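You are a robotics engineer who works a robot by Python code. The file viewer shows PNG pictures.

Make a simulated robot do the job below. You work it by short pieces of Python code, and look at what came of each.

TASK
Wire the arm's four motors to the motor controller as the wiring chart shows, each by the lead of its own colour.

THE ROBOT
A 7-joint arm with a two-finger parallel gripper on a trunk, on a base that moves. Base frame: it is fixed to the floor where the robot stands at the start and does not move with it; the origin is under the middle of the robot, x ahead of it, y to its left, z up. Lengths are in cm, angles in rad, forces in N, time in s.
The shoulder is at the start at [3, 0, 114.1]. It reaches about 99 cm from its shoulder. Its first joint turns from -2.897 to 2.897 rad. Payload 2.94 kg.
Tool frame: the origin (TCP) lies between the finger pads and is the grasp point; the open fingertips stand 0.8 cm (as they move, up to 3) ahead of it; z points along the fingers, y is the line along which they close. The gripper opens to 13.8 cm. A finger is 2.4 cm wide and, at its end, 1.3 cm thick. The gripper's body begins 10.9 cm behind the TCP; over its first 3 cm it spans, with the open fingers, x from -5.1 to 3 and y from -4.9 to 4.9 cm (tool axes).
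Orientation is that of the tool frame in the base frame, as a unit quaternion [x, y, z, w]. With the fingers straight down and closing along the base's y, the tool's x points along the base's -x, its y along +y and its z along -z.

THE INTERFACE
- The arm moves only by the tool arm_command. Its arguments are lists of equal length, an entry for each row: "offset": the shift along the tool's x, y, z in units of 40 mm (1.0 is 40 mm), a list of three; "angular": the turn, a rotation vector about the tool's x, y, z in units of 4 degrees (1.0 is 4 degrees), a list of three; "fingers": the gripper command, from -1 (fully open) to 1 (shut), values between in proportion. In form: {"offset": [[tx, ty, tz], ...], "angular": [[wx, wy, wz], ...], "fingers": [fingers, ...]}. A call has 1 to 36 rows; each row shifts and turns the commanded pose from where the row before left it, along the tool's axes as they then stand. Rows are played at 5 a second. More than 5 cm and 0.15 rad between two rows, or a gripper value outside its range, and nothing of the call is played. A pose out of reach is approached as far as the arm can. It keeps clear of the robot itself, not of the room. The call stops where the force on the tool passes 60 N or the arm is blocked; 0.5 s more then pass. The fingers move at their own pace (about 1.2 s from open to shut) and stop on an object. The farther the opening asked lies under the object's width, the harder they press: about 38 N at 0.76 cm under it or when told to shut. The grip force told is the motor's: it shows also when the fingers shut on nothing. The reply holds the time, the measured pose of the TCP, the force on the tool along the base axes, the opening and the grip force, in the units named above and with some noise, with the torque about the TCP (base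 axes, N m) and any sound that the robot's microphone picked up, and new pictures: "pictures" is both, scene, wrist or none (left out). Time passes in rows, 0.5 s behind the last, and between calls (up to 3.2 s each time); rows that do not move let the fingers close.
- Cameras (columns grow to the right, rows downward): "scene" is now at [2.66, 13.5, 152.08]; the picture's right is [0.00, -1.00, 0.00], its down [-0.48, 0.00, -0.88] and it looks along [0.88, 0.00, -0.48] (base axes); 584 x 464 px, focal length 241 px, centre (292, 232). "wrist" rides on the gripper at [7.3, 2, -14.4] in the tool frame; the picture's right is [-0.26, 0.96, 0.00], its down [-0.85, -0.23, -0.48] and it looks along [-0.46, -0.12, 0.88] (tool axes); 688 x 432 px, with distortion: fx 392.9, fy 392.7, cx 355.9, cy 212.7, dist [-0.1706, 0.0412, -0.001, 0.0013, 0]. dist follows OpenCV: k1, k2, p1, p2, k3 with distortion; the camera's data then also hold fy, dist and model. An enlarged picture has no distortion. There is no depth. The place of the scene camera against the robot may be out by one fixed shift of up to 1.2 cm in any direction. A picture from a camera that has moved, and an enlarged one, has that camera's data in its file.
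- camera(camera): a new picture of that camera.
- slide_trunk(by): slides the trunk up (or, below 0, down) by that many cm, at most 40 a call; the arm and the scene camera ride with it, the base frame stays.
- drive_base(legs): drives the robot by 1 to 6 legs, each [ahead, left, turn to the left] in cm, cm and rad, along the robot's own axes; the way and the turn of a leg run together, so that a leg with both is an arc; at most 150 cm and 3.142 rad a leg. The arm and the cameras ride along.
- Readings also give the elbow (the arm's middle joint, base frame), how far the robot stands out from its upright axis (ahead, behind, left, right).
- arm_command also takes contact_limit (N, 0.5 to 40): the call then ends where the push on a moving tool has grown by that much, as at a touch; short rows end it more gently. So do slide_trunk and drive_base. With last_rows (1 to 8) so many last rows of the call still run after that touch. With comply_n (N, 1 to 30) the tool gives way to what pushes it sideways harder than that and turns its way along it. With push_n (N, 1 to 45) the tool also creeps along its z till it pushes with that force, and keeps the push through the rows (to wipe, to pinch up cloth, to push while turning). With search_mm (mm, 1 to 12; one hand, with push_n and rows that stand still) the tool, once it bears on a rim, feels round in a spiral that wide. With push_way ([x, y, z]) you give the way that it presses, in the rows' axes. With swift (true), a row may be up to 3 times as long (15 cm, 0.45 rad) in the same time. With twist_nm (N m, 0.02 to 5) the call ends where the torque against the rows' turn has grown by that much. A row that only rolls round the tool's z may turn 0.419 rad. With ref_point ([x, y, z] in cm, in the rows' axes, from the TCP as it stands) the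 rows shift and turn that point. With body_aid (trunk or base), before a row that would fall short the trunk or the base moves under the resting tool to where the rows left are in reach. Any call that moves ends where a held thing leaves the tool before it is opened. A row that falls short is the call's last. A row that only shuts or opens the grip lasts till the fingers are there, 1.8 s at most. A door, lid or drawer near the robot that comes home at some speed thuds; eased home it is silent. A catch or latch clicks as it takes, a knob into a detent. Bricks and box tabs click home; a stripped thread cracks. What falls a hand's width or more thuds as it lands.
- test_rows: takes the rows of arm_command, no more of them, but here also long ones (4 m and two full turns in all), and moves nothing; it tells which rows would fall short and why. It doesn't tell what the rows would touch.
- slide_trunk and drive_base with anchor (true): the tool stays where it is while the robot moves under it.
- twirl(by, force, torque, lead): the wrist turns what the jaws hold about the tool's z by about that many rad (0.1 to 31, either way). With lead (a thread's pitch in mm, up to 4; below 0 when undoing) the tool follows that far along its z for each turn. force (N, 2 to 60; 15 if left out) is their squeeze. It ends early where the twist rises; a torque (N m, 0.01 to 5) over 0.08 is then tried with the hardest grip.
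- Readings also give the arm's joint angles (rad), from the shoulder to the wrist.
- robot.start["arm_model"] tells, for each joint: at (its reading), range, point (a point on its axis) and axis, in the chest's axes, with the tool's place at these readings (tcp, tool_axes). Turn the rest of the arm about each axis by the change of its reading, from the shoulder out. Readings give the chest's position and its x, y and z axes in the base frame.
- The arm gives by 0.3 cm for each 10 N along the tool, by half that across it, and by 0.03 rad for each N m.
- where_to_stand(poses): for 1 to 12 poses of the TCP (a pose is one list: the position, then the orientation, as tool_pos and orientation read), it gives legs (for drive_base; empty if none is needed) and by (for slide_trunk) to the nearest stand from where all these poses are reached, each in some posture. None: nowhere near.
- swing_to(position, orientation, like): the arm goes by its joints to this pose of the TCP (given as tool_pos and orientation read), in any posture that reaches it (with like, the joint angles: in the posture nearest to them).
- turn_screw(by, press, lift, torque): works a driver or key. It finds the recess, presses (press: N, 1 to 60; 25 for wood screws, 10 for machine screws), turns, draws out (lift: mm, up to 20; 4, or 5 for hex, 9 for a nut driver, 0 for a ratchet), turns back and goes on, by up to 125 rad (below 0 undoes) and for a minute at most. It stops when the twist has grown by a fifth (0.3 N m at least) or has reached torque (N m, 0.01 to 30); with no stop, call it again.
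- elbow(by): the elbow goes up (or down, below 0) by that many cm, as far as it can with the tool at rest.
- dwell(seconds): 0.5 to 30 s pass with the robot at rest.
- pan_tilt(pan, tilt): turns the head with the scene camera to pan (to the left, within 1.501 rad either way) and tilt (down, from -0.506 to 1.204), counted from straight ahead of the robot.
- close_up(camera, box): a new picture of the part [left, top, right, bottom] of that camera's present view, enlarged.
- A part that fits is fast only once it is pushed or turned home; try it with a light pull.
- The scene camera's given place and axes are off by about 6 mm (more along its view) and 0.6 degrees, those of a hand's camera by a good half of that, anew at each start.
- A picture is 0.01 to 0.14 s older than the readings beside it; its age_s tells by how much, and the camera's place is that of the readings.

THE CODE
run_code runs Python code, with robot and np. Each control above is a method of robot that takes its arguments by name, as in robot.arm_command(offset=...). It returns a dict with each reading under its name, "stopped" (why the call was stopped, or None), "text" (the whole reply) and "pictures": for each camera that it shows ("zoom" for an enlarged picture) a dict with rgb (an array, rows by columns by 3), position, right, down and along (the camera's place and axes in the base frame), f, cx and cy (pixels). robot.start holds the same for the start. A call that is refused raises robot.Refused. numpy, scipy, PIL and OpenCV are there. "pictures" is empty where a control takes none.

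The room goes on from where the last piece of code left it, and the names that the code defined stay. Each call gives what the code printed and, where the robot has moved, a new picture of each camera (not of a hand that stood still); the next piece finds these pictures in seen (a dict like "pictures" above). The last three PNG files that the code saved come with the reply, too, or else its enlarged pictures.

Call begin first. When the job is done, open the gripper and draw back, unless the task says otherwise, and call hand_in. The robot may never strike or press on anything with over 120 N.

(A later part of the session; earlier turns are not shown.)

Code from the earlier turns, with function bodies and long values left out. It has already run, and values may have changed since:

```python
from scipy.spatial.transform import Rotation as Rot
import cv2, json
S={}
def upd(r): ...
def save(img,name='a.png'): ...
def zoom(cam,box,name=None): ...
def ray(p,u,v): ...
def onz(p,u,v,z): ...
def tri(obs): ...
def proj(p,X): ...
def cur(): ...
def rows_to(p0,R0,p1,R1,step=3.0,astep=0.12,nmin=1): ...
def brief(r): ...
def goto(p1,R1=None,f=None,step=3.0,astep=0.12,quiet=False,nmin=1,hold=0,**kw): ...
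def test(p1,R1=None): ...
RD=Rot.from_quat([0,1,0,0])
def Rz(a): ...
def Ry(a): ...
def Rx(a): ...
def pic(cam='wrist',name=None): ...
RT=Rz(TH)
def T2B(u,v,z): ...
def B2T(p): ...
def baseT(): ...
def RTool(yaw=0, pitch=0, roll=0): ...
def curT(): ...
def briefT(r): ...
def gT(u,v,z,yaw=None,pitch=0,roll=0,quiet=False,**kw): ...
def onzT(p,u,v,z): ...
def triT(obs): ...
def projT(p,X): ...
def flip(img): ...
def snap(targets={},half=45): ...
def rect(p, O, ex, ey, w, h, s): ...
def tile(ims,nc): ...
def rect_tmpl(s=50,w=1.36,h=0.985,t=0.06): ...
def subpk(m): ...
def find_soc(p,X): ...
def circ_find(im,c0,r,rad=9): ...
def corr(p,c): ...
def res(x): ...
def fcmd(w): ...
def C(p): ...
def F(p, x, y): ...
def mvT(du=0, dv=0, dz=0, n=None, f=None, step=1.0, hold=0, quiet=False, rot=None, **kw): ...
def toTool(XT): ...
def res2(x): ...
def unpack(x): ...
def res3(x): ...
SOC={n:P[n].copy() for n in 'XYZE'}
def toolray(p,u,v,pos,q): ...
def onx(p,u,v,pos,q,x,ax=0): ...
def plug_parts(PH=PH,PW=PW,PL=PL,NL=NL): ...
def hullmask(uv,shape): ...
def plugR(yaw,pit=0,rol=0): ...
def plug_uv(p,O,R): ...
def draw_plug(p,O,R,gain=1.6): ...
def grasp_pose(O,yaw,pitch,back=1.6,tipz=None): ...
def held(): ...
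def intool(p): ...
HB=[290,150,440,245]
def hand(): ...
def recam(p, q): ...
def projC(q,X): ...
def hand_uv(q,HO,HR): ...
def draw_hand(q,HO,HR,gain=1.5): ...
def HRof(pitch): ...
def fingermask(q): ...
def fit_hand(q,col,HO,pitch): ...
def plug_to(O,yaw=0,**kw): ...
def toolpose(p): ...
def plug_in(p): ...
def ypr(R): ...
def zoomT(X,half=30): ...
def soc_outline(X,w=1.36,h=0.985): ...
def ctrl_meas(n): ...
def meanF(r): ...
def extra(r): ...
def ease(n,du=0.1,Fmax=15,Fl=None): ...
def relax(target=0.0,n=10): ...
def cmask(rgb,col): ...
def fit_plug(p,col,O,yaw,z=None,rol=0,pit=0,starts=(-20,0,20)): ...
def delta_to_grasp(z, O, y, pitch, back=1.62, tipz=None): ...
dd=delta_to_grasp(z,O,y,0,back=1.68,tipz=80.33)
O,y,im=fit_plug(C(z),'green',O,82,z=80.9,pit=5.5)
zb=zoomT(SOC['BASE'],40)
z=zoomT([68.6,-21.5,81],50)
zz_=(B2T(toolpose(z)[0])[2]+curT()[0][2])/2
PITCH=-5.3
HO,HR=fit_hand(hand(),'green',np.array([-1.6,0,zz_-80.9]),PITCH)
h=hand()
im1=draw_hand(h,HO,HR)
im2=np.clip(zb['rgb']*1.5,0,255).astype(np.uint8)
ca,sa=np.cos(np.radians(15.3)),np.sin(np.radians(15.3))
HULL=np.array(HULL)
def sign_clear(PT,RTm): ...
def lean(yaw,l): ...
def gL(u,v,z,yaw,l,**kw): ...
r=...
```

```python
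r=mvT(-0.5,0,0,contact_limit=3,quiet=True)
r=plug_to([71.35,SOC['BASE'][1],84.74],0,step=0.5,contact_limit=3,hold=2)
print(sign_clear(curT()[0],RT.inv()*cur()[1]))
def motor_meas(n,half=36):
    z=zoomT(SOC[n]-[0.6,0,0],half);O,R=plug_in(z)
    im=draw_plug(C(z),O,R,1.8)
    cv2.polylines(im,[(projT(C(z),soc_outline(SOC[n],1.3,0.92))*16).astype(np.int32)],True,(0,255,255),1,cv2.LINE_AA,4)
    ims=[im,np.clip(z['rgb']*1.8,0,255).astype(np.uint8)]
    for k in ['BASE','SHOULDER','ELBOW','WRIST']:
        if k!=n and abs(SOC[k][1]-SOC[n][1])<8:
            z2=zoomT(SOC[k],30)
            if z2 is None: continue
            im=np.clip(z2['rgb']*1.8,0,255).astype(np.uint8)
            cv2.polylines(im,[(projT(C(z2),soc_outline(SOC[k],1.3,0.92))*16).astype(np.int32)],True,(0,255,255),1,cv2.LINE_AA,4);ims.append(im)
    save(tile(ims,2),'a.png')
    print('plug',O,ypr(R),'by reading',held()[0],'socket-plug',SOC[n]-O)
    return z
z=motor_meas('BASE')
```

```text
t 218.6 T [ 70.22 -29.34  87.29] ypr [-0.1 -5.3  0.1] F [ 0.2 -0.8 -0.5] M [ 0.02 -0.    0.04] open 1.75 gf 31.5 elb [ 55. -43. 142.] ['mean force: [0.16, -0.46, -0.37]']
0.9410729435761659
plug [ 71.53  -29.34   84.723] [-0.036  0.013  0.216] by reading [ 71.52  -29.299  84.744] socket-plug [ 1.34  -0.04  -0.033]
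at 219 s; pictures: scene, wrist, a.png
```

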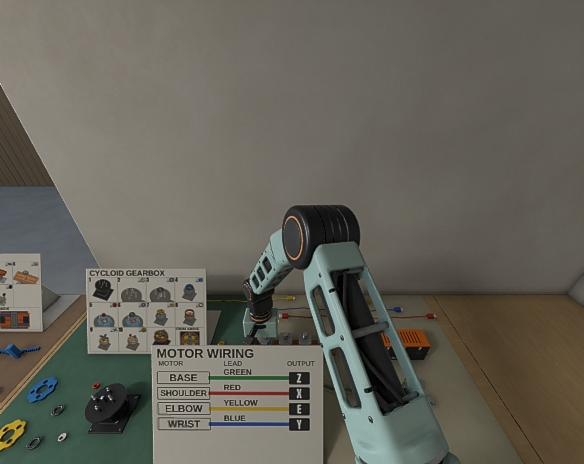

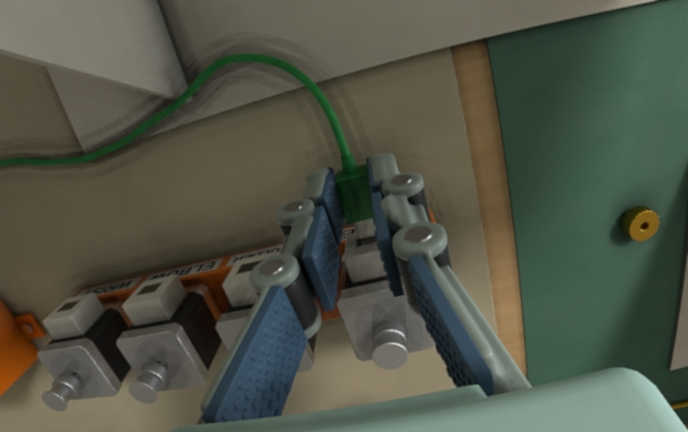

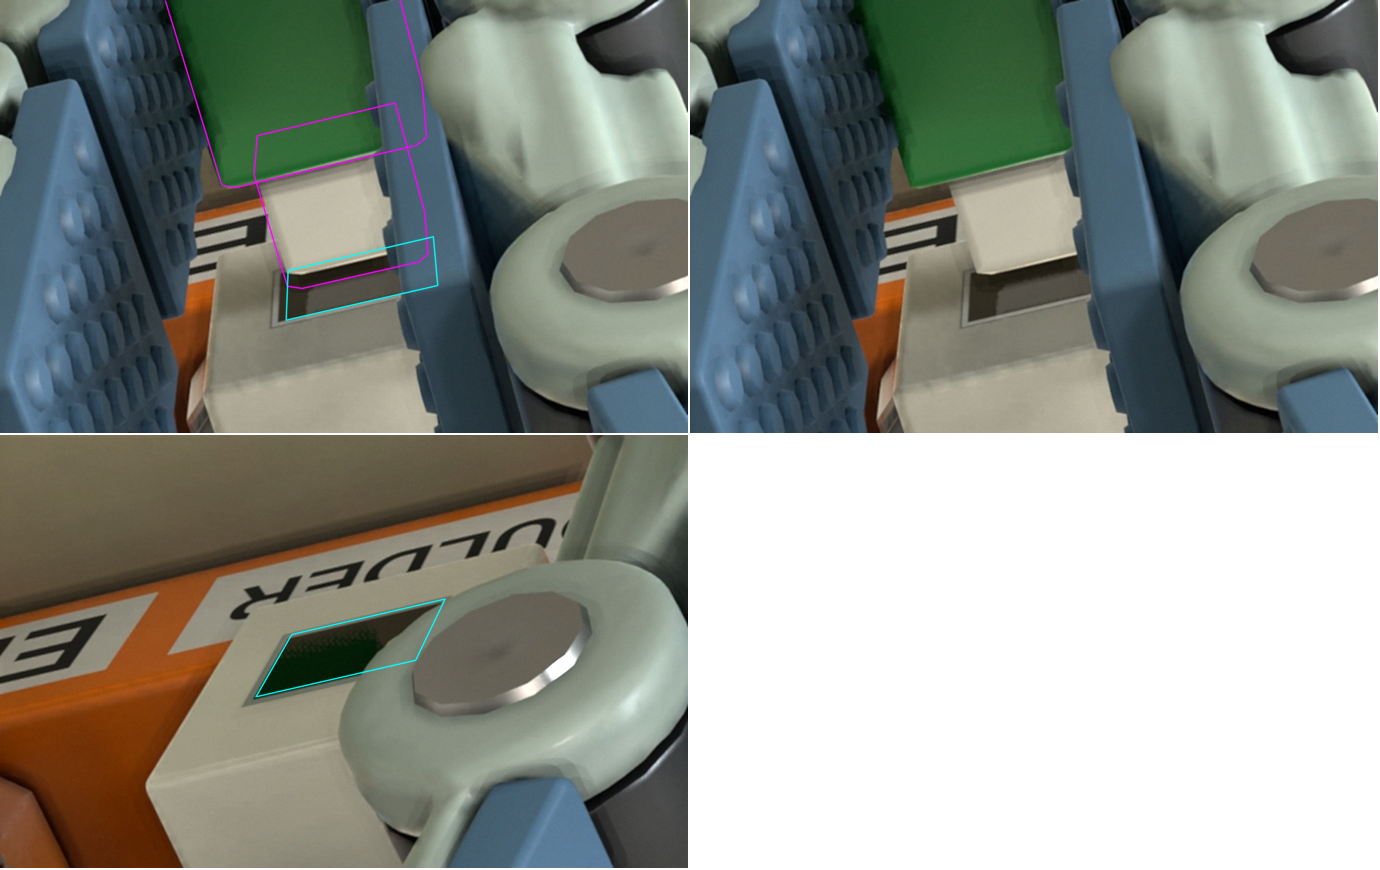

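```python
r=mvT(0.1,-0.10,0.03,hold=2)
Fl=ease(7,Fmax=6)
z=motor_meas('BASE')
```

```text
t 219.3 T [ 70.38 -29.46  87.31] ypr [-0.1 -5.4  0.1] F [ 0.2 -0.1 -0.3] M [0.   0.01 0.01] open 1.75 gf 31.9 elb [ 55. -43. 142.] ['mean force: [-0.19, -0.1, -0.07]']
0 [0 0] O [ 71.82 -29.49  84.8 ] F [-0.1  0.  -0.1] M [ 0.01 -0.01  0.02] []
1 [0 0] O [ 71.85 -29.48  84.75] F [ 0.  -0.2 -0. ] M [-0.01 -0.01 -0.02] []
2 [0 0] O [ 71.96 -29.41  84.98] F [-0.9  0.2  2.2] M [ 0.   -0.04  0.  ] []
3 [0.   0.05] O [ 72.09 -29.44  84.95] F [-2.2  0.4  3. ] M [ 0.03 -0.03 -0.03] []
4 [0.   0.07] O [ 72.12 -29.45  84.97] F [-1.8  0.4  0.9] M [ 0.02  0.06 -0.02] []
5 [0.   0.02] O [ 72.08 -29.24  85.  ] F [-3.4  0.2  0.6] M [-0.02  0.09  0.03] []
6 [0 0] O [ 72.12 -29.24  85.  ] F [-4.3 -0.   0.7] M [0.01 0.11 0.01] []
plug [ 72.172 -29.415  84.899] [-0.06  -0.215  0.066] by reading [ 72.118 -29.239  84.997] socket-plug [ 0.698  0.035 -0.209]
at 226 s; pictures: scene, wrist, a.png
```

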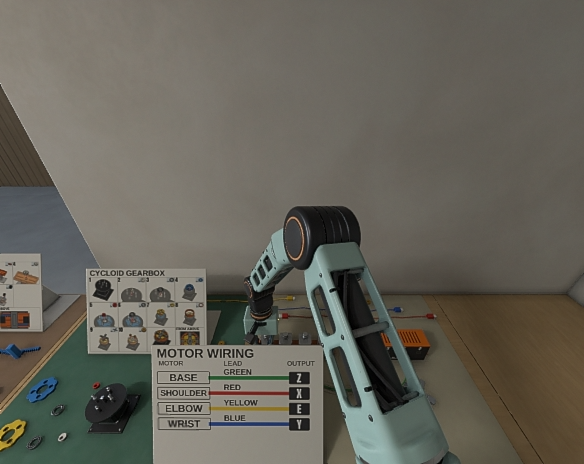

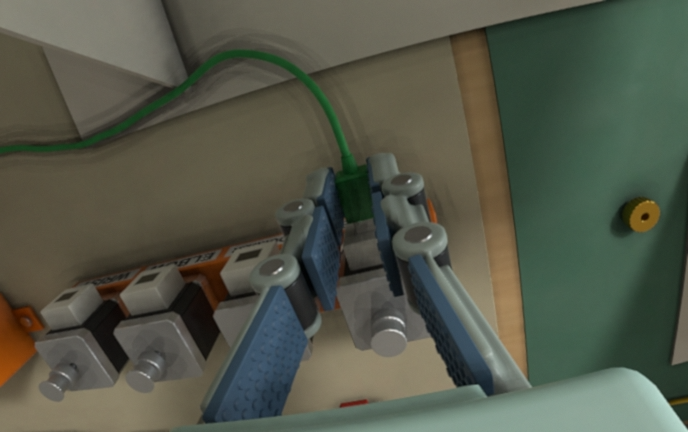

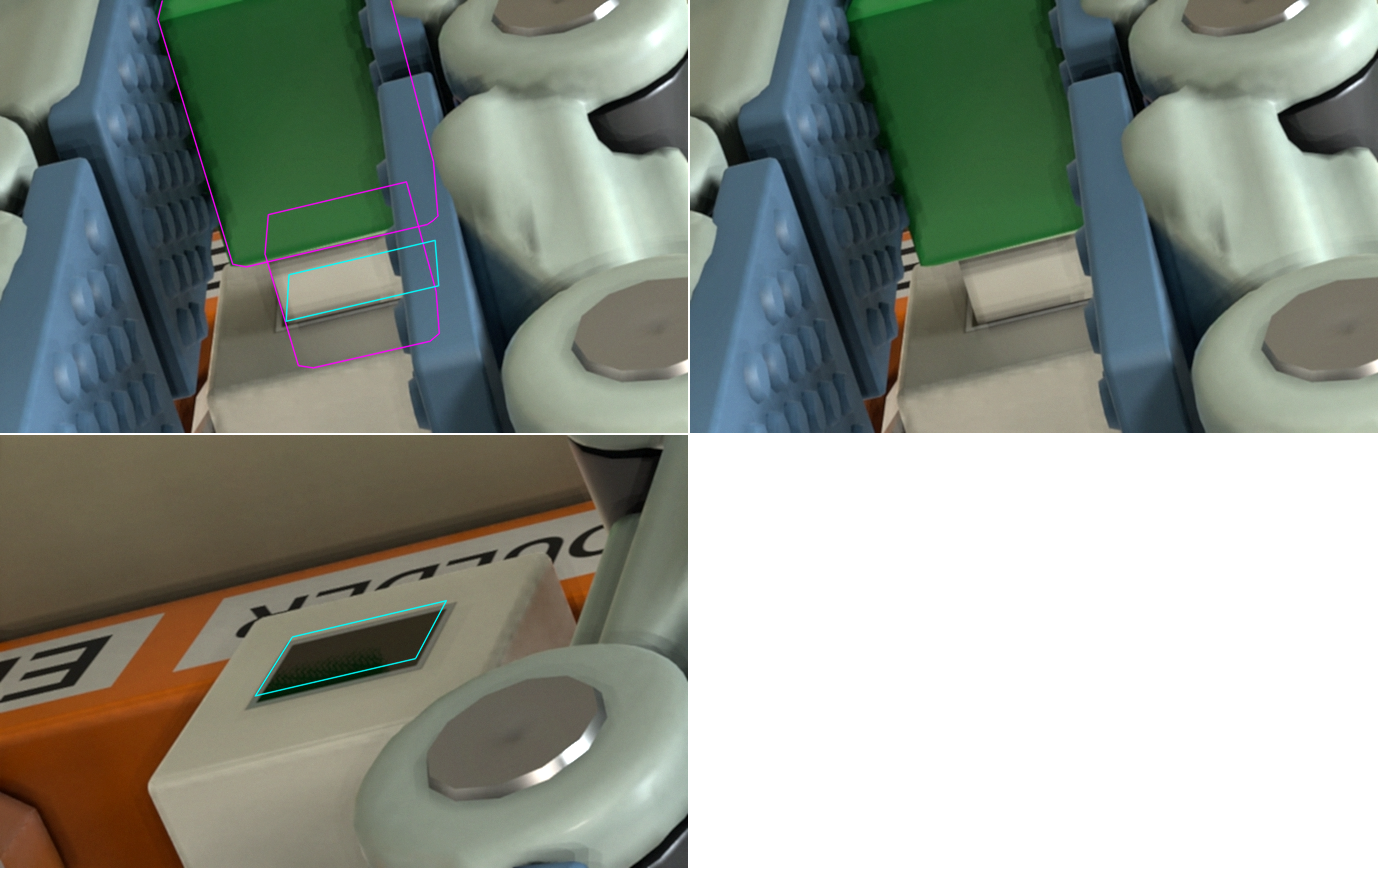

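```python
Fl=ease(16,Fmax=14.5,Fl=Fl)
z=motor_meas('BASE')
```

```text
0 [0 0] O [ 72.42 -29.38  84.89] F [-4.6  0.4  0.6] M [ 0.    0.09 -0.01] []
1 [0 0] O [ 72.42 -29.38  84.89] F [-4.6 -0.   1.1] M [-0.    0.06  0.  ] []
2 [0.   0.03] O [ 72.47 -29.38  84.88] F [-5.7 -0.5  1.4] M [0.01 0.12 0.01] []
3 [0.   0.03] O [ 72.41 -29.32  84.92] F [-7.2  0.1  1.5] M [ 0.01  0.16 -0.03] []
4 [0.   0.04] O [ 72.45 -29.32  84.93] F [-8.6  0.1 -0.6] M [ 0.04  0.23 -0.03] []
5 [0 0] O [ 72.27 -29.33  85.05] F [-8.7  0.2 -1. ] M [0.01 0.23 0.  ] []
6 [ 0.   -0.02] O [ 72.31 -29.32  85.04] F [-10.    0.2  -0.4] M [ 0.03  0.28 -0.01] []
7 [0 0] O [ 72.37 -29.36  85.  ] F [-10.8  -0.3  -0.5] M [-0.01  0.32 -0.01] []
8 [0 0] O [ 72.41 -29.36  85.  ] F [-12.   -0.2  -0.2] M [-0.02  0.31 -0.03] []
9 [0 0] O [ 72.83 -29.46  84.87] F [-11.   -0.   -0.9] M [0.01 0.24 0.  ] []
10 [ 0.   -0.02] O [ 72.83 -29.42  84.9 ] F [-10.1   0.1  -0.9] M [-0.    0.26 -0.02] ['heard: snap']
11 [ 0.   -0.02] O [ 73.02 -29.32  85.03] F [-11.6  -0.2   0.1] M [-0.01  0.25 -0.02] []
12 [0 0] O [ 73.01 -29.32  85.04] F [-12.4  -0.3   0.3] M [-0.05  0.28 -0.05] []
13 [0 0] O [ 73.02 -29.33  85.04] F [-14.1  -0.1   0.5] M [-0.    0.29 -0.02] []
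14 [0 0] O [ 73.02 -29.32  85.04] F [-15.9   0.    1.1] M [0.01 0.34 0.  ] []
plug [ 72.772 -29.456  84.88 ] [ 0.043 -1.221 -0.072] by reading [ 73.025 -29.316  85.036] socket-plug [ 0.098  0.076 -0.19 ]
at 239 s; pictures: scene, wrist, a.png
```

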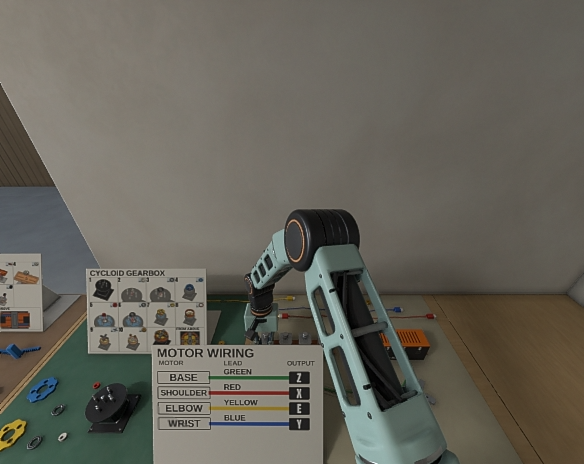

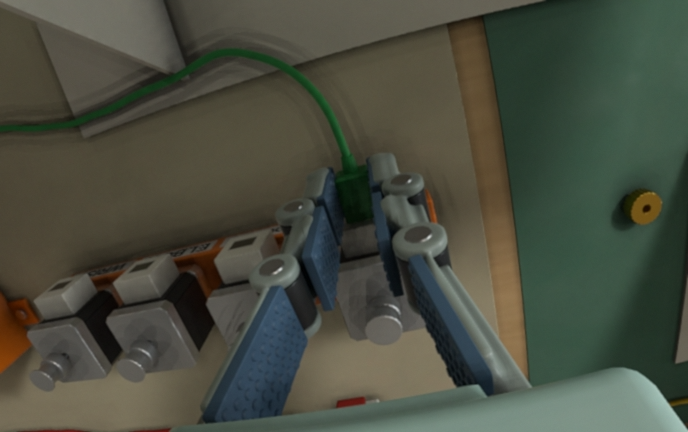

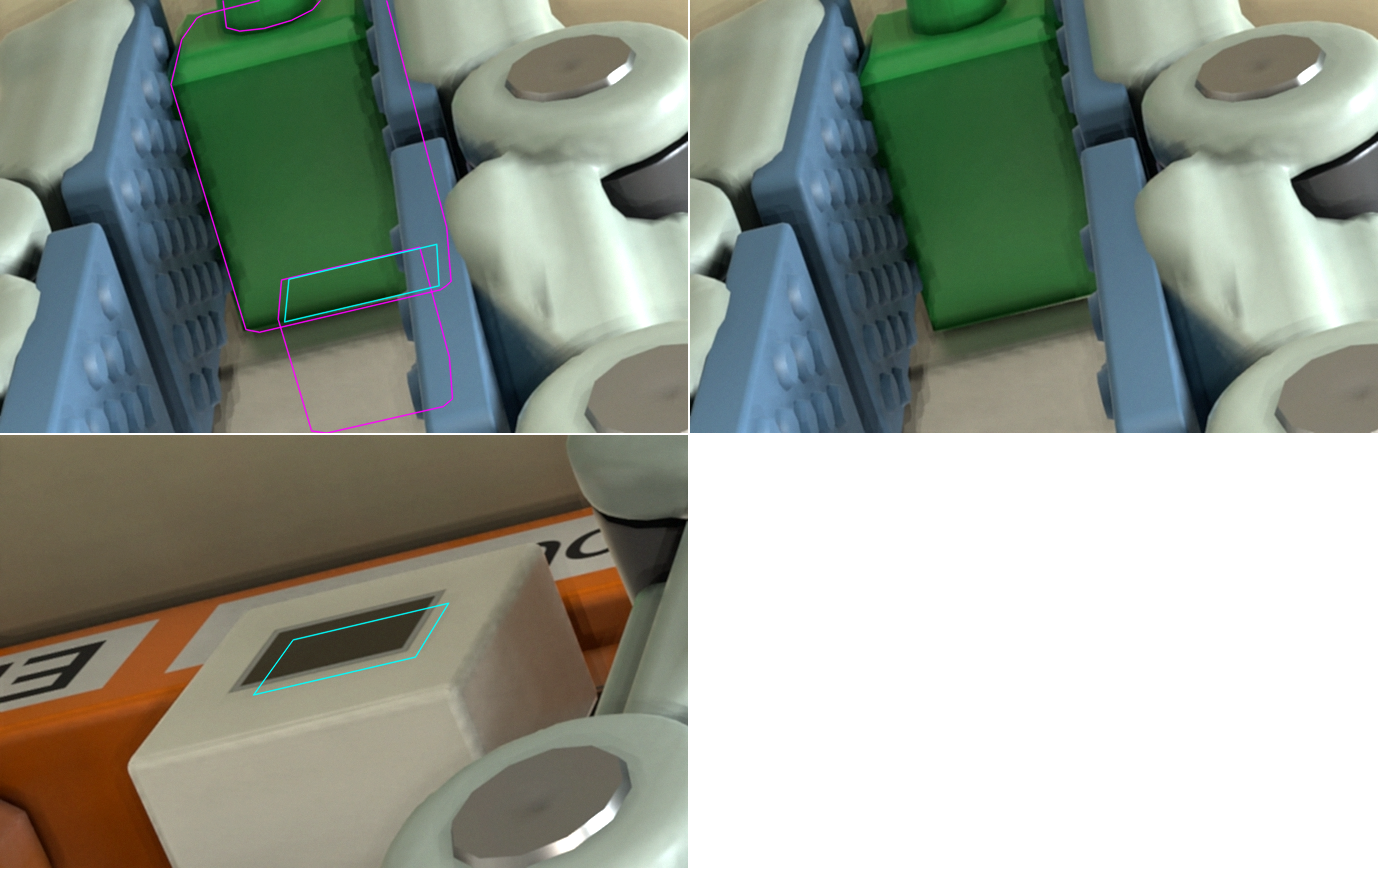

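```python
def release():
    relax(2.0); relax(0.0)
    return mvT(f=fcmd(2.7),hold=3)
def leave_motor():
    p,e=curT()
    r=mvT(-0.1,0,2.0,step=0.5,contact_limit=3); print(sign_clear(curT()[0],RT.inv()*cur()[1]))
    if r['stopped']: return
    r=gL(p[0]+0.4,p[1],p[2]+4.5,0,11,step=0.6,astep=0.04,contact_limit=3)
    if r['stopped']: return
    r=gL(p[0]+2.5,p[1],98,0,11,step=1,contact_limit=4)
for zz,uu,l in [(87.4,71.5,5.3),(89.4,71.4,5.3),(90.5,71.6,8),(91.9,71.9,11),(95,73,11),(98,74,11)]: print(sign_clear([uu,-29.4,zz],lean(0,l)))
release(); leave_motor()
```

```text
1.990270433062224
0.888864312477203
1.3729912411543799
3.3263614184900465
5.254510833695671
7.798465951659019
relax -0.25 [ 73.03 -29.33  85.04] [-12.6  -0.4  -0. ] []
relax -0.25 [ 73.03 -29.31  85.04] [-7.8  0.1 -1.2] []
relax -0.25 [ 73.02 -29.31  85.03] [-4.5  0.3 -2.1] []
relax -0.22 [ 73.03 -29.32  85.02] [-1.7  0.2 -0.3] []
relax -0.12 [ 73.02 -29.32  85.02] [ 1.7 -0.1  0. ] []
relax 0.09 [ 73.02 -29.31  85.03] [ 1.5 -0.1 -2.2] []
relax 0.05 [ 73.02 -29.31  85.02] [-0.  -0.3 -0.3] []
t 247.6 T [ 71.72 -29.36  87.57] ypr [-0.  -5.4  0. ] F [0.  1.  0.8] M [ 0.01 -0.    0.01] open 2.69 gf 0.1 elb [ 56. -43. 142.] ['mean force: [0.1, 0.04, 0.13]']
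t 249.1 T [ 71.53 -29.44  89.37] ypr [-0.2 -5.3  0.1] F [-0.9 -0.4  0.6] M [-0.02  0.    0.01] open 2.69 gf 0.2 elb [ 55. -43. 142.] []
1.0141592155720105
t 250.7 T [ 72.12 -29.27  92.38] ypr [  0.3 -11.    0.1] F [-0.1 -0.4  0.5] M [ 0.01 -0.   -0.02] open 2.69 gf 0.1 elb [ 55. -44. 142.] []
   sign clearance 3.82
t 253.6 T [ 74.27 -29.44  97.78] ypr [ -0.3 -10.9   0.1] F [-0.5 -0.6  0.6] M [-0.01  0.04 -0.01] open 2.69 gf 0.1 elb [ 55. -45. 144.] []
   sign clearance 7.83
at 254 s; pictures: scene, wrist
```

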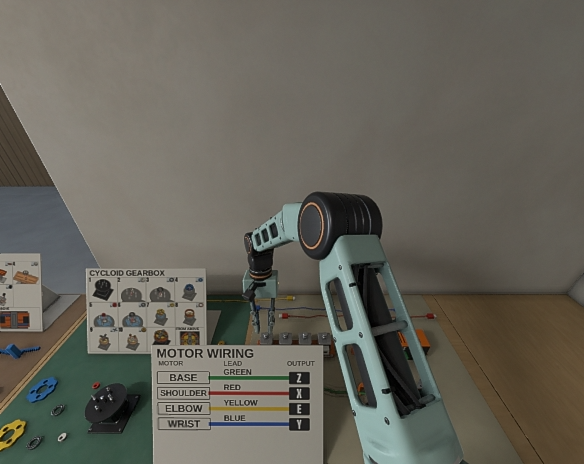

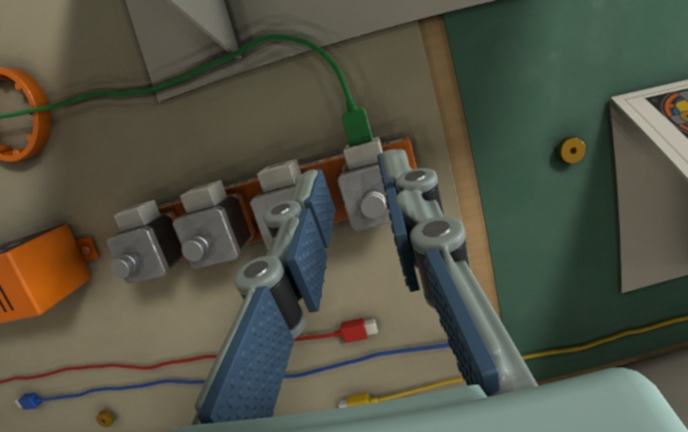

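```python
def drive_to(u,v,**kw):
    x,y_,h=S['robot x, y, heading'];tgt=T2B(u,v,0)
    d=Rot.from_rotvec([0,0,-h]).apply([tgt[0]-x,tgt[1]-y_,0]);t0=S['t']
    r=upd(robot.drive_base(legs=[[float(d[0]),float(d[1]),0.0]],**kw));print('base',baseT(),'dt',round(S['t']-t0,1),r['stopped'],extra(r));return r
r=gT(76,-44,106,45,0)
r=drive_to(23,-44)
r=drive_to(25.5,-44)
r=drive_to(28,-44)
r=gT(88,-37,98,90,-9,hold=1)
print(S['joint angles'])
```

```text
t 255.5 T [ 75.89 -43.92 106.12] ypr [45.4 -0.  -0. ] F [ 0.4  0.3 -0.6] M [ 0.01 -0.03  0.02] open 2.69 gf 0.0 elb [ 48. -55. 151.] []
base (array([ 22.601, -44.277]), np.float64(0.03493023426611419)) dt 1.6 None []
base (array([ 25.858, -43.85 ]), np.float64(-0.02236554524696821)) dt 1.1 None []
base (array([ 27.805, -44.224]), np.float64(0.09222601377919659)) dt 1.0 None []
t 261.2 T [ 87.9  -37.18  98.11] ypr [89.9 -9.  -0.1] F [-0.4  0.7 -0.3] M [ 0.01 -0.02  0.01] open 2.69 gf 0.0 elb [ 61. -46. 143.] []
[0.11, 0.892, 0.478, 1.431, -0.628, 1.011, -0.981]
at 261 s; pictures: scene, wrist
```

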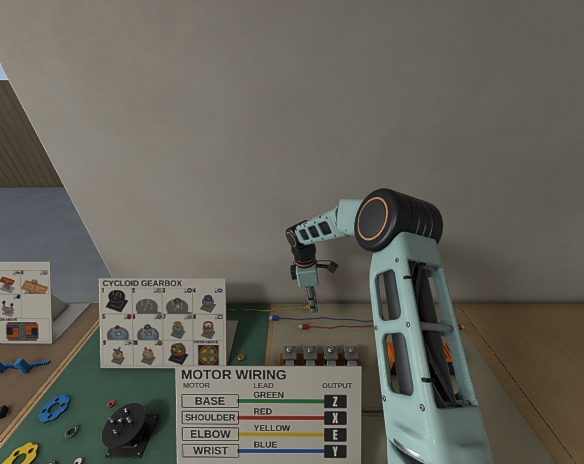

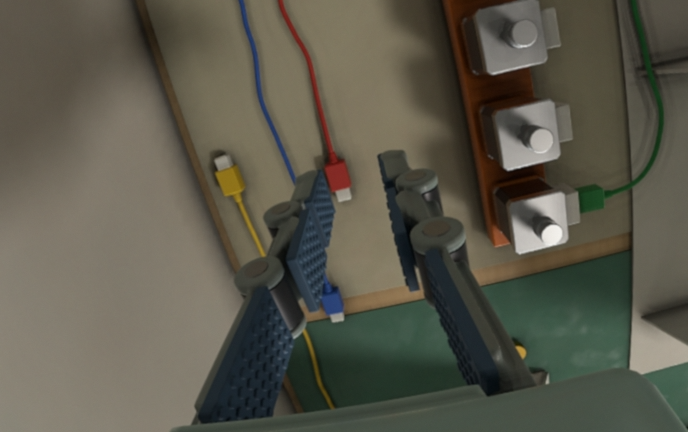

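```python
def approach(col,O,yaw,pitch,back=1.65,z1=88.5,zO=None,pit=0,roll=0):
    z=zoomT(np.array(O)-1.0*np.array([np.cos(np.radians(yaw)),np.sin(np.radians(yaw)),0]),35)
    O,y,im=fit_plug(C(z),col,O,yaw,z=zO,pit=pit);print('fit',O,y);ims=[im]
    G=grasp_pose(O,y,pitch,back)
    r=gT(G[0],G[1],z1,y,pitch,step=1.5,contact_limit=4,hold=2,f=fcmd(2.55))
    z=zoomT(O-1.0*np.array([np.cos(np.radians(y)),np.sin(np.radians(y)),0]),42)
    O,y,im=fit_plug(C(z),col,O,y,z=zO,pit=pit,starts=(0,));print('fit',O,y);ims.append(im)
    save(tile(ims,2),'a.png')
    return z,O,y
def descend(col,z,O,y,pitch,back=1.65,zO=None,pit=0):
    dd=delta_to_grasp(z,O,y,pitch,back);dy=y-curT()[1][0];print(dd,dy)
    r=mvT(*dd,step=0.4,contact_limit=3,hold=2,rot=[0,0,dy])
    z=zoomT(O-1.0*np.array([np.cos(np.radians(y)),np.sin(np.radians(y)),0]),50)
    O,y,im=fit_plug(C(z),col,O,y,z=zO,pit=pit,starts=(0,))
    P,R=toolpose(z);print('fit',O,y,'in tool',R.inv().apply(T2B(*O)-P),'z',B2T(P)[2]);save(im,'b.png')
    return z,O,y
def grip(col,O,pitch):
    global HO,HR,PITCH
    r=mvT(f=fcmd(1.6),hold=2,quiet=True)
    r=mvT(f=1,hold=3)
    z=zoom('wrist',HB);P,R=toolpose(z);P=P.copy();P[2]=(P[2]+S['tool_pos'][2])/2
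    PITCH=pitch; H0=R.inv().apply(T2B(*O)-P);H0[1]=0
    h=intool(z);HO,HR=fit_hand(h,col,H0,pitch);print('HO',HO)
    save(draw_hand(h,HO,HR),'c.png')
X0=onzT(C(seen['wrist']),338,176,81.2);print(X0)
z,O,y=approach('red',X0+[0,1.2,-0.4],90,-9)
```

```text
[ 90.722 -35.206  81.2  ]
fit [ 90.775 -34.002  80.82 ] 89.76758335157923
t 265.8 T [ 90.53 -35.19  88.47] ypr [89.9 -9.  -0.1] F [ 0.8 -0.8  0.4] M [-0.   -0.01  0.01] open 2.53 gf 0.1 elb [ 65. -43. 136.] ['mean force: [-0.08, -0.02, -0.24]']
fit [ 90.761 -33.904  80.82 ] 90.07874766942041
at 266 s; pictures: scene, wrist, a.png
```

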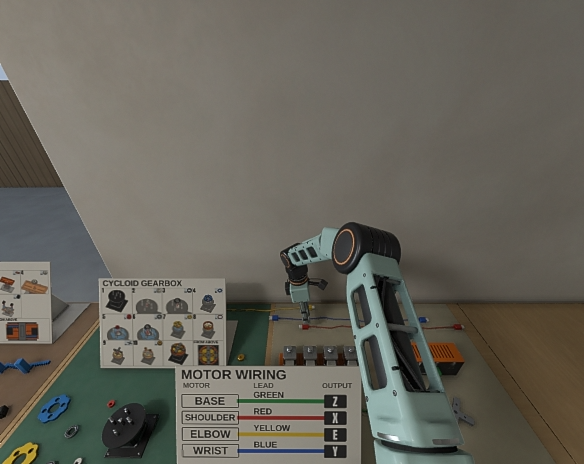

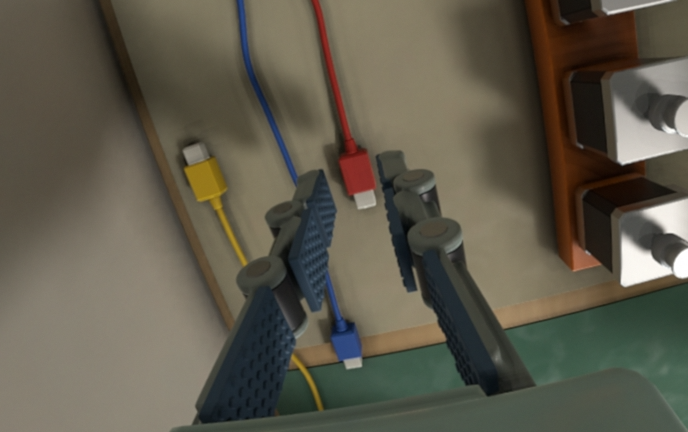

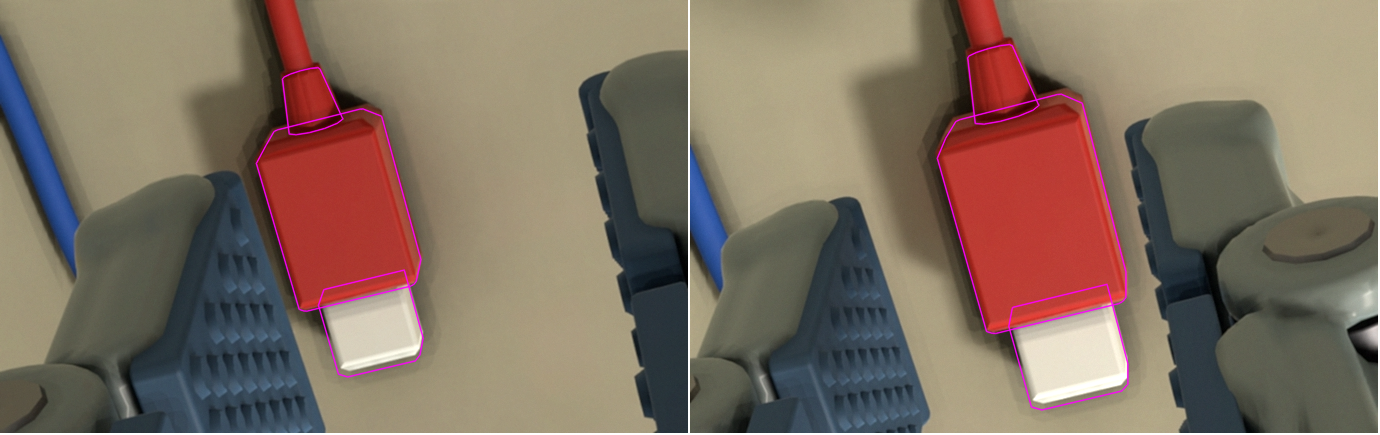

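```python
z,O,y=descend('red',z,O,y,-9)
if not S['stopped']: grip('red',O,-9)
```

```text
[ 0.207  0.009 -4.988] 0.22618393599758235
t 269.0 T [ 90.86 -35.05  83.33] ypr [89.9 -9.  -0.1] F [ 0.3 -0.1  0.2] M [ 0.05 -0.02 -0.03] open 2.53 gf 0.0 elb [ 66. -43. 132.] ['mean force: [0.28, -0.31, 0.2]']
fit [ 90.707 -34.018  80.82 ] 90.2734371342032 in tool [-1.501 -0.022  2.447] z 83.47407016155893
t 271.8 T [ 90.86 -35.05  83.33] ypr [89.9 -9.  -0.1] F [-0.7  0.3 -0.8] M [-0.   -0.01  0.  ] open 1.74 gf 37.8 elb [ 66. -43. 132.] ['mean force: [-0.06, -0.04, -0.06]']
HO [-1.471  0.015  2.374]
at 272 s; pictures: scene, wrist, b.png, c.png
```

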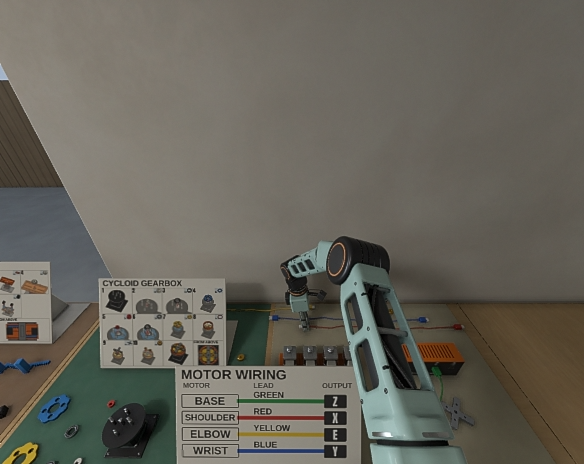

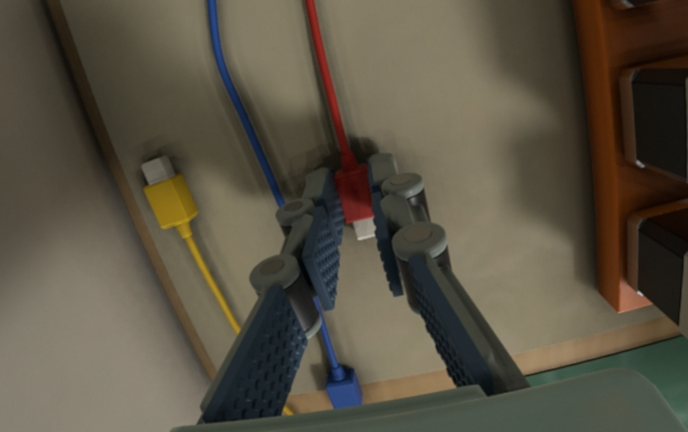

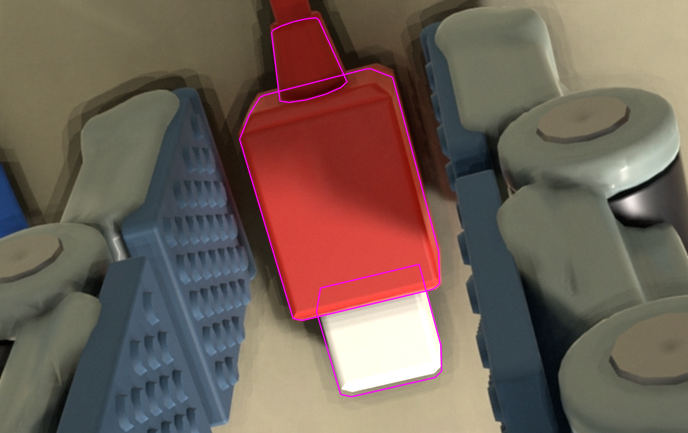

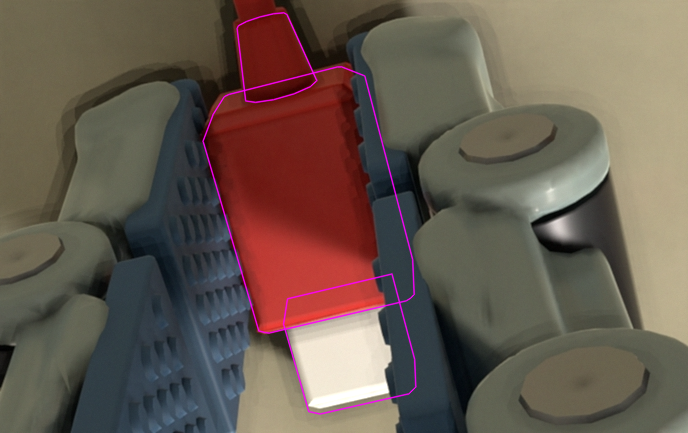

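```python
r=mvT(f=fcmd(2.4),hold=2,quiet=True)
r=mvT(-0.03,-0.2,0,hold=1,quiet=True)
grip('red',O,-9)
r=mvT(-1,-1,5,step=1.0,quiet=True)
r=gT(86,-40,97,80,-9,step=1.5)
r=robot.pan_tilt(pan=0,tilt=0.7)
```

```text
t 275.5 T [ 90.86 -35.17  83.38] ypr [89.9 -9.  -0.1] F [ 0.4  0.2 -0.7] M [-0.01  0.    0.04] open 1.69 gf 32.2 elb [ 66. -43. 132.] ['mean force: [0.15, -0.22, -0.17]']
HO [-1.718  0.005  2.384]
t 278.9 T [ 86.05 -39.95  96.96] ypr [80.2 -8.8  0.1] F [ 0.1  0.5 -1. ] M [-0.01  0.03  0.02] open 1.69 gf 31.8 elb [ 60. -47. 144.] []
at 280 s; pictures: scene, wrist, c.png
```

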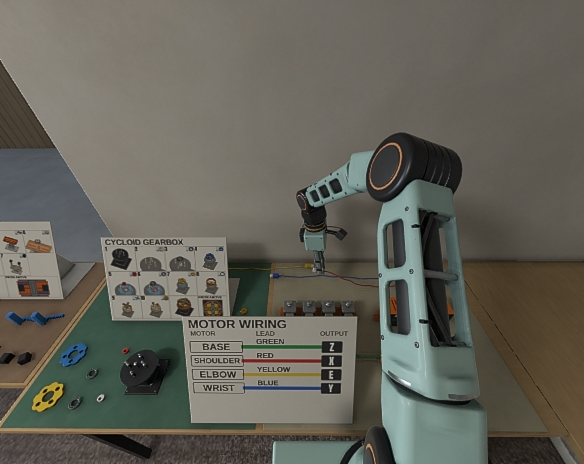

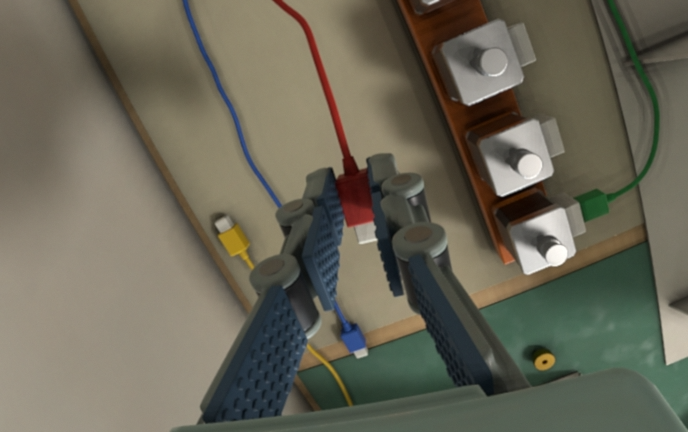

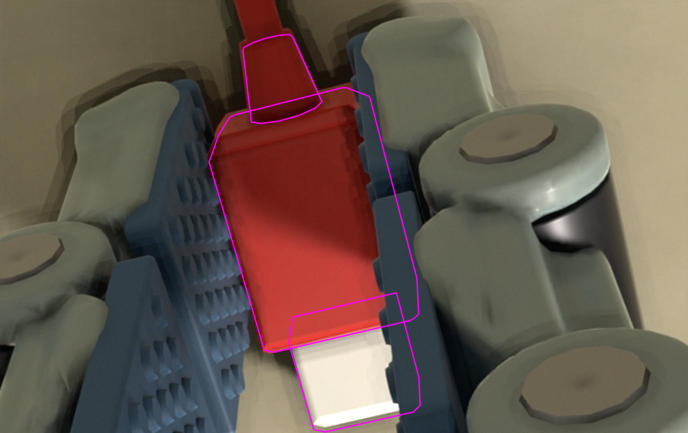

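```python
def path_clear(wps):
    p,R=cur();p=B2T(p);R=RT.inv()*R;o=[]
    for (u,v,z_,yaw,l) in wps:
        R1=lean(yaw,l);p1=np.array([u,v,z_]);rv=(R.inv()*R1).as_rotvec()
        o.append(round(min(sign_clear(p+(p1-p)*t,R*Rot.from_rotvec(rv*t)) for t in np.linspace(0,1,11)),2));p,R=p1,R1
    return o
v=SOC['SHOULDER'][1]
wps=[(75,v-1,99,50,5),(71,v,97,0,14),(70.2,v,93,0,15),(70.1,v,87.6,0,14)]
print(path_clear(wps))
r=gL(*wps[0],step=1.2,astep=0.08)
r=gL(*wps[1],step=1.0,astep=0.08)
```

```text
[np.float64(8.01), np.float64(5.78), np.float64(3.04), np.float64(1.79)]
t 282.3 T [ 74.98 -36.85  98.94] ypr [49.7 -3.4  3.8] F [-0.2  0.   0.7] M [-0.01 -0.01  0.  ] open 1.69 gf 31.9 elb [ 54. -47. 151.] []
   sign clearance 7.97
t 285.0 T [ 71.08 -36.1   96.86] ypr [  0.  -13.8  -0.1] F [-0.7  0.3 -0.4] M [-0.01 -0.01  0.01] open 1.69 gf 31.9 elb [ 56. -44. 150.] []
   sign clearance 5.68
at 285 s; pictures: scene, wrist
```

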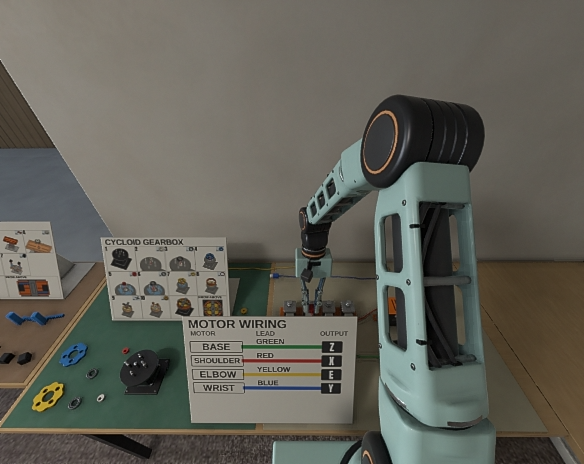

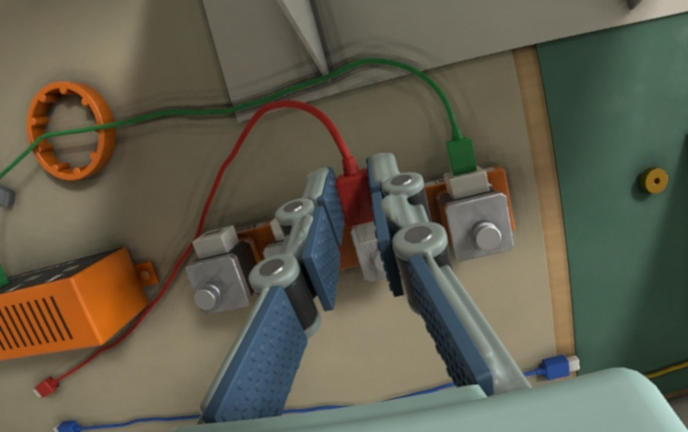

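```python
r=gL(*wps[2],step=1.0,contact_limit=3)
if not r['stopped']: r=gL(*wps[3],step=0.6,contact_limit=3)
if not r['stopped']: r=plug_to([71.35,v,84.85],0,step=0.4,astep=0.03,contact_limit=3,hold=2)
print(sign_clear(curT()[0],RT.inv()*cur()[1]))
z=motor_meas('SHOULDER')
save(draw_hand(hand(),HO,HR),'b.png')
```

```text
t 286.9 T [ 70.16 -36.07  93.1 ] ypr [  0.2 -15.   -0. ] F [-0.1 -0.2 -0.4] M [ 0.03 -0.01  0.  ] open 1.69 gf 31.7 elb [ 58. -44. 148.] []
   sign clearance 3.02
t 289.5 T [ 70.04 -36.02  87.61] ypr [  0.3 -13.8  -0.1] F [ 0.  -1.2 -0.7] M [-0.02 -0.02  0.01] open 1.69 gf 32.3 elb [ 60. -43. 144.] []
   sign clearance 2.23
t 290.7 T [ 70.18 -35.89  87.47] ypr [-0.3 -9.1 -0.1] F [ 0.4 -0.4  0.7] M [-0.   -0.02  0.03] open 1.69 gf 32.5 elb [ 59. -42. 145.] ['mean force: [-0.08, -0.07, -0.54]']
1.4979551672848488
plug [ 71.473 -35.881  84.825] [-0.116 -0.043 -0.029] by reading [ 71.505 -35.895  84.845] socket-plug [ 1.397 -0.129 -0.135]
at 291 s; pictures: scene, wrist, a.png, b.png
```

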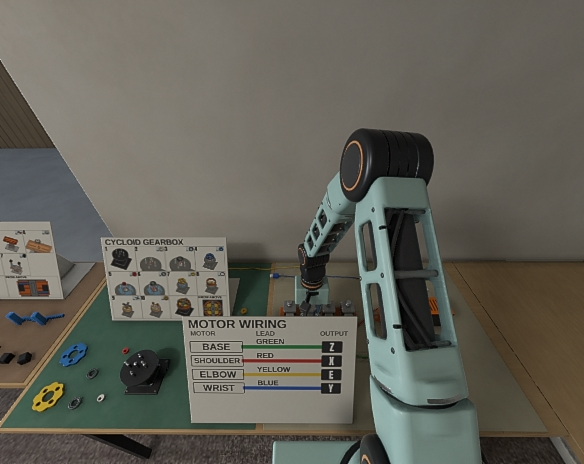

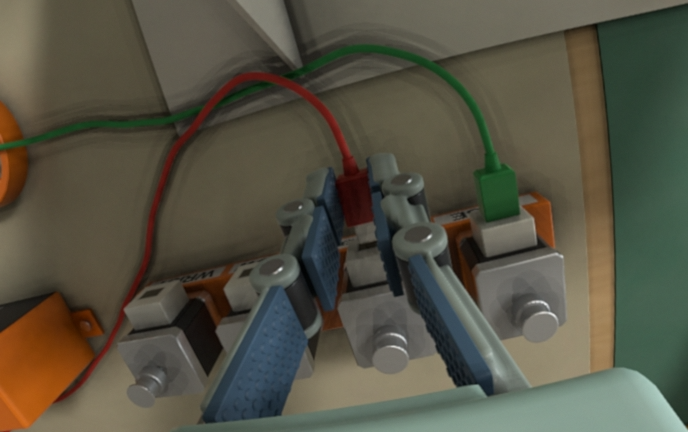

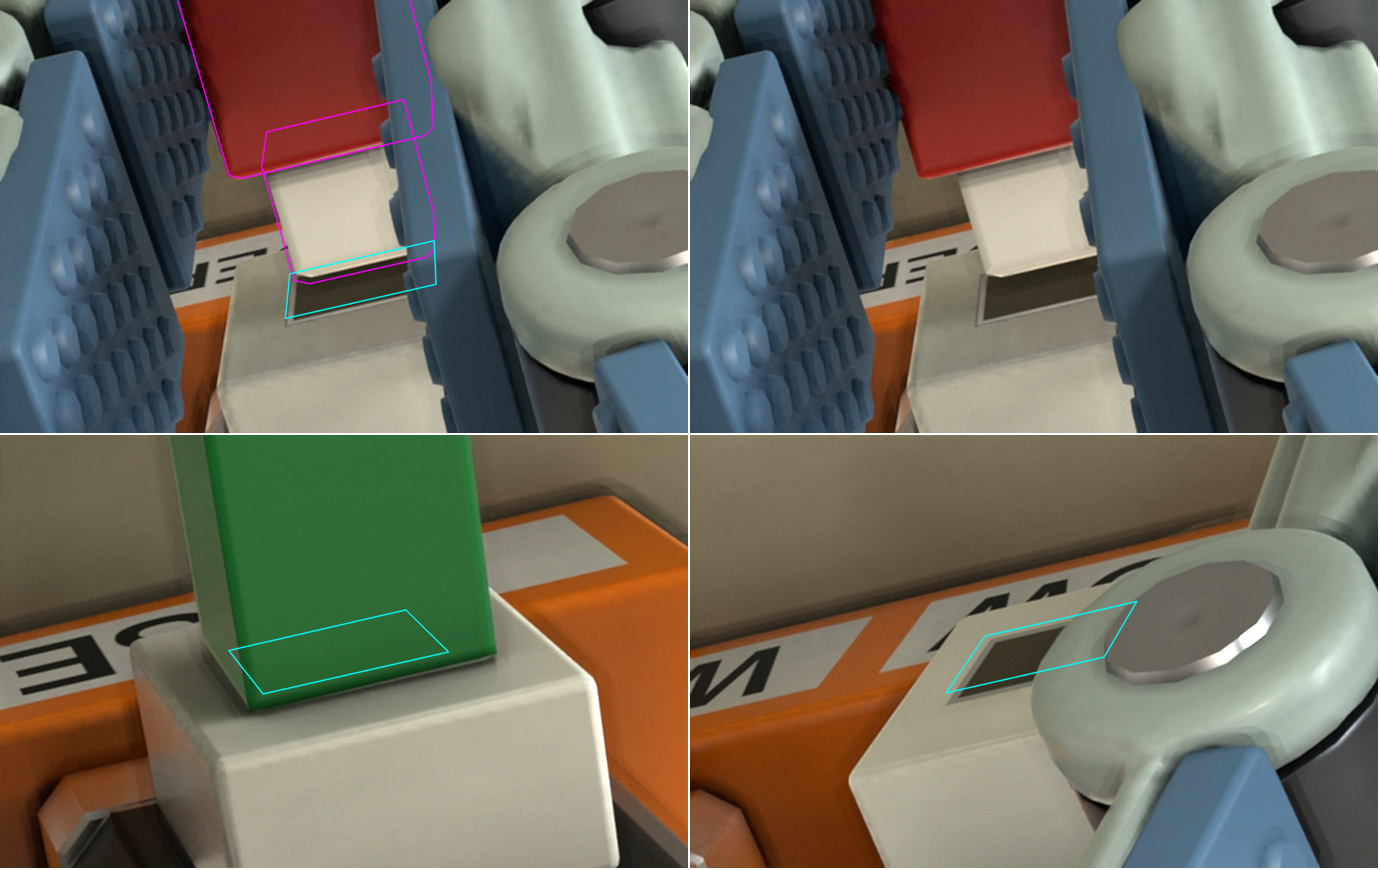

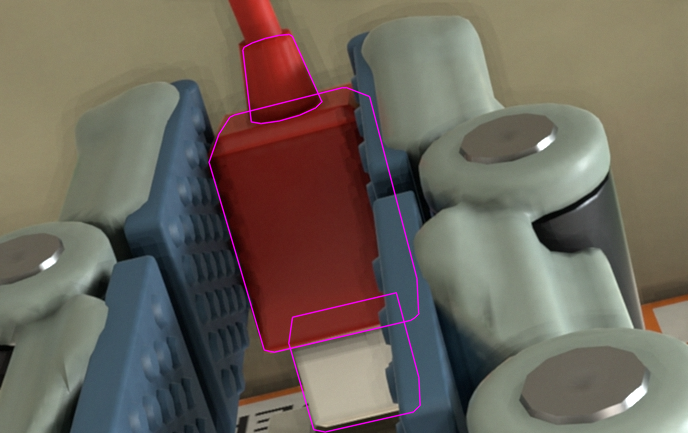

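```python
r=mvT(0.15,-0.06,0.0,hold=2)
def ease(n,du=0.1,Fmax=14.5,Fl=None,Fearly=7.0):
    Fl=np.zeros(3) if Fl is None else Fl; snapped=False
    for i in range(n):
        dv=np.clip(Fl[1]/67*0.8,-.06,.06) if abs(Fl[1])>0.7 else 0
        dz=np.clip(Fl[2]/33*0.8,-.08,.08) if abs(Fl[2])>0.7 else 0
        r=mvT(du,dv,dz,hold=3,quiet=True);Fl=meanF(r);ex=extra(r);Ou=held()[0]
        snapped|=any('snap' in e for e in ex)
        print(i,np.round([dv,dz],2),'O',np.round(Ou,2),'F',np.round(Fl,1),ex)
        if -Fl[0]>Fmax or r['stopped']: break
        if -Fl[0]>Fearly and Ou[0]<71.98: print('blocked at the mouth');break
    print('snapped',snapped)
    return Fl,snapped
Fl,sn=ease(26)
z=motor_meas('SHOULDER')
```

```text
t 291.4 T [ 70.31 -36.    87.46] ypr [-0.3 -9.1 -0.1] F [ 0.3  0.3 -1.3] M [ 0.02 -0.    0.04] open 1.69 gf 31.9 elb [ 59. -43. 145.] ['mean force: [-0.04, 0.3, -0.14]']
0 [0 0] O [ 71.67 -36.12  84.92] F [-0.3 -0.3 -0.5] []
1 [0 0] O [ 71.87 -36.08  84.66] F [ 0.2  0.2 -0.2] []
2 [0 0] O [ 71.85 -35.97  84.74] F [ 0.1  0.2 -0.1] []
3 [0 0] O [ 71.98 -36.02  84.79] F [-1.5  0.4 -2.5] []
4 [ 0.   -0.06] O [ 72.09 -35.92  84.79] F [-2.5 -0.1 -0.3] []
5 [0 0] O [ 72.21 -36.03  84.79] F [-3.2 -0.1  0.2] []
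6 [0 0] O [ 72.21 -36.03  84.79] F [-3.9 -0.1  0. ] []
7 [0 0] O [ 72.35 -35.97  84.62] F [-4.3  0.4 -2.6] []
8 [ 0.   -0.06] O [ 72.38 -35.98  84.61] F [-5.1  0.1 -0.4] []
9 [0 0] O [ 72.27 -35.97  84.75] F [-5.8  0.5  0.1] []
10 [0 0] O [ 72.32 -35.97  84.75] F [-7.3 -1.2  0.6] []
11 [-0.01  0.  ] O [ 72.42 -35.94  84.75] F [-7.9 -0.   0.3] []
12 [0 0] O [ 72.45 -35.94  84.76] F [-8.8 -0.4  0.6] []
13 [0 0] O [ 72.5  -36.03  84.76] F [-10.1   0.1   1.1] []
14 [0.   0.03] O [ 72.52 -36.02  84.76] F [-10.6   0.2   1.5] []
15 [0.   0.04] O [ 72.54 -35.96  84.71] F [-11.6   0.3  -0.7] []
16 [0 0] O [ 72.55 -35.96  84.71] F [-12.2   0.5  -0.8] []
17 [ 0.   -0.02] O [ 72.84 -36.06  84.74] F [-8.8  0.1  0.8] ['heard: snap']
18 [0.   0.02] O [ 72.86 -36.07  84.74] F [-10.5  -0.   -0.8] []
19 [ 0.   -0.02] O [ 72.87 -36.07  84.74] F [-12.6   0.5  -0.3] []
20 [0 0] O [ 72.86 -36.07  84.75] F [-13.7   0.2  -0.4] []
21 [0 0] O [ 72.86 -36.06  84.74] F [-15.1   0.6  -0. ] []
snapped True
plug [ 72.977 -35.942  84.72 ] [-0.092 -1.43  -0.073] by reading [ 72.861 -36.056  84.744] socket-plug [-0.107 -0.068 -0.03 ]
at 311 s; pictures: scene, wrist, a.png
```

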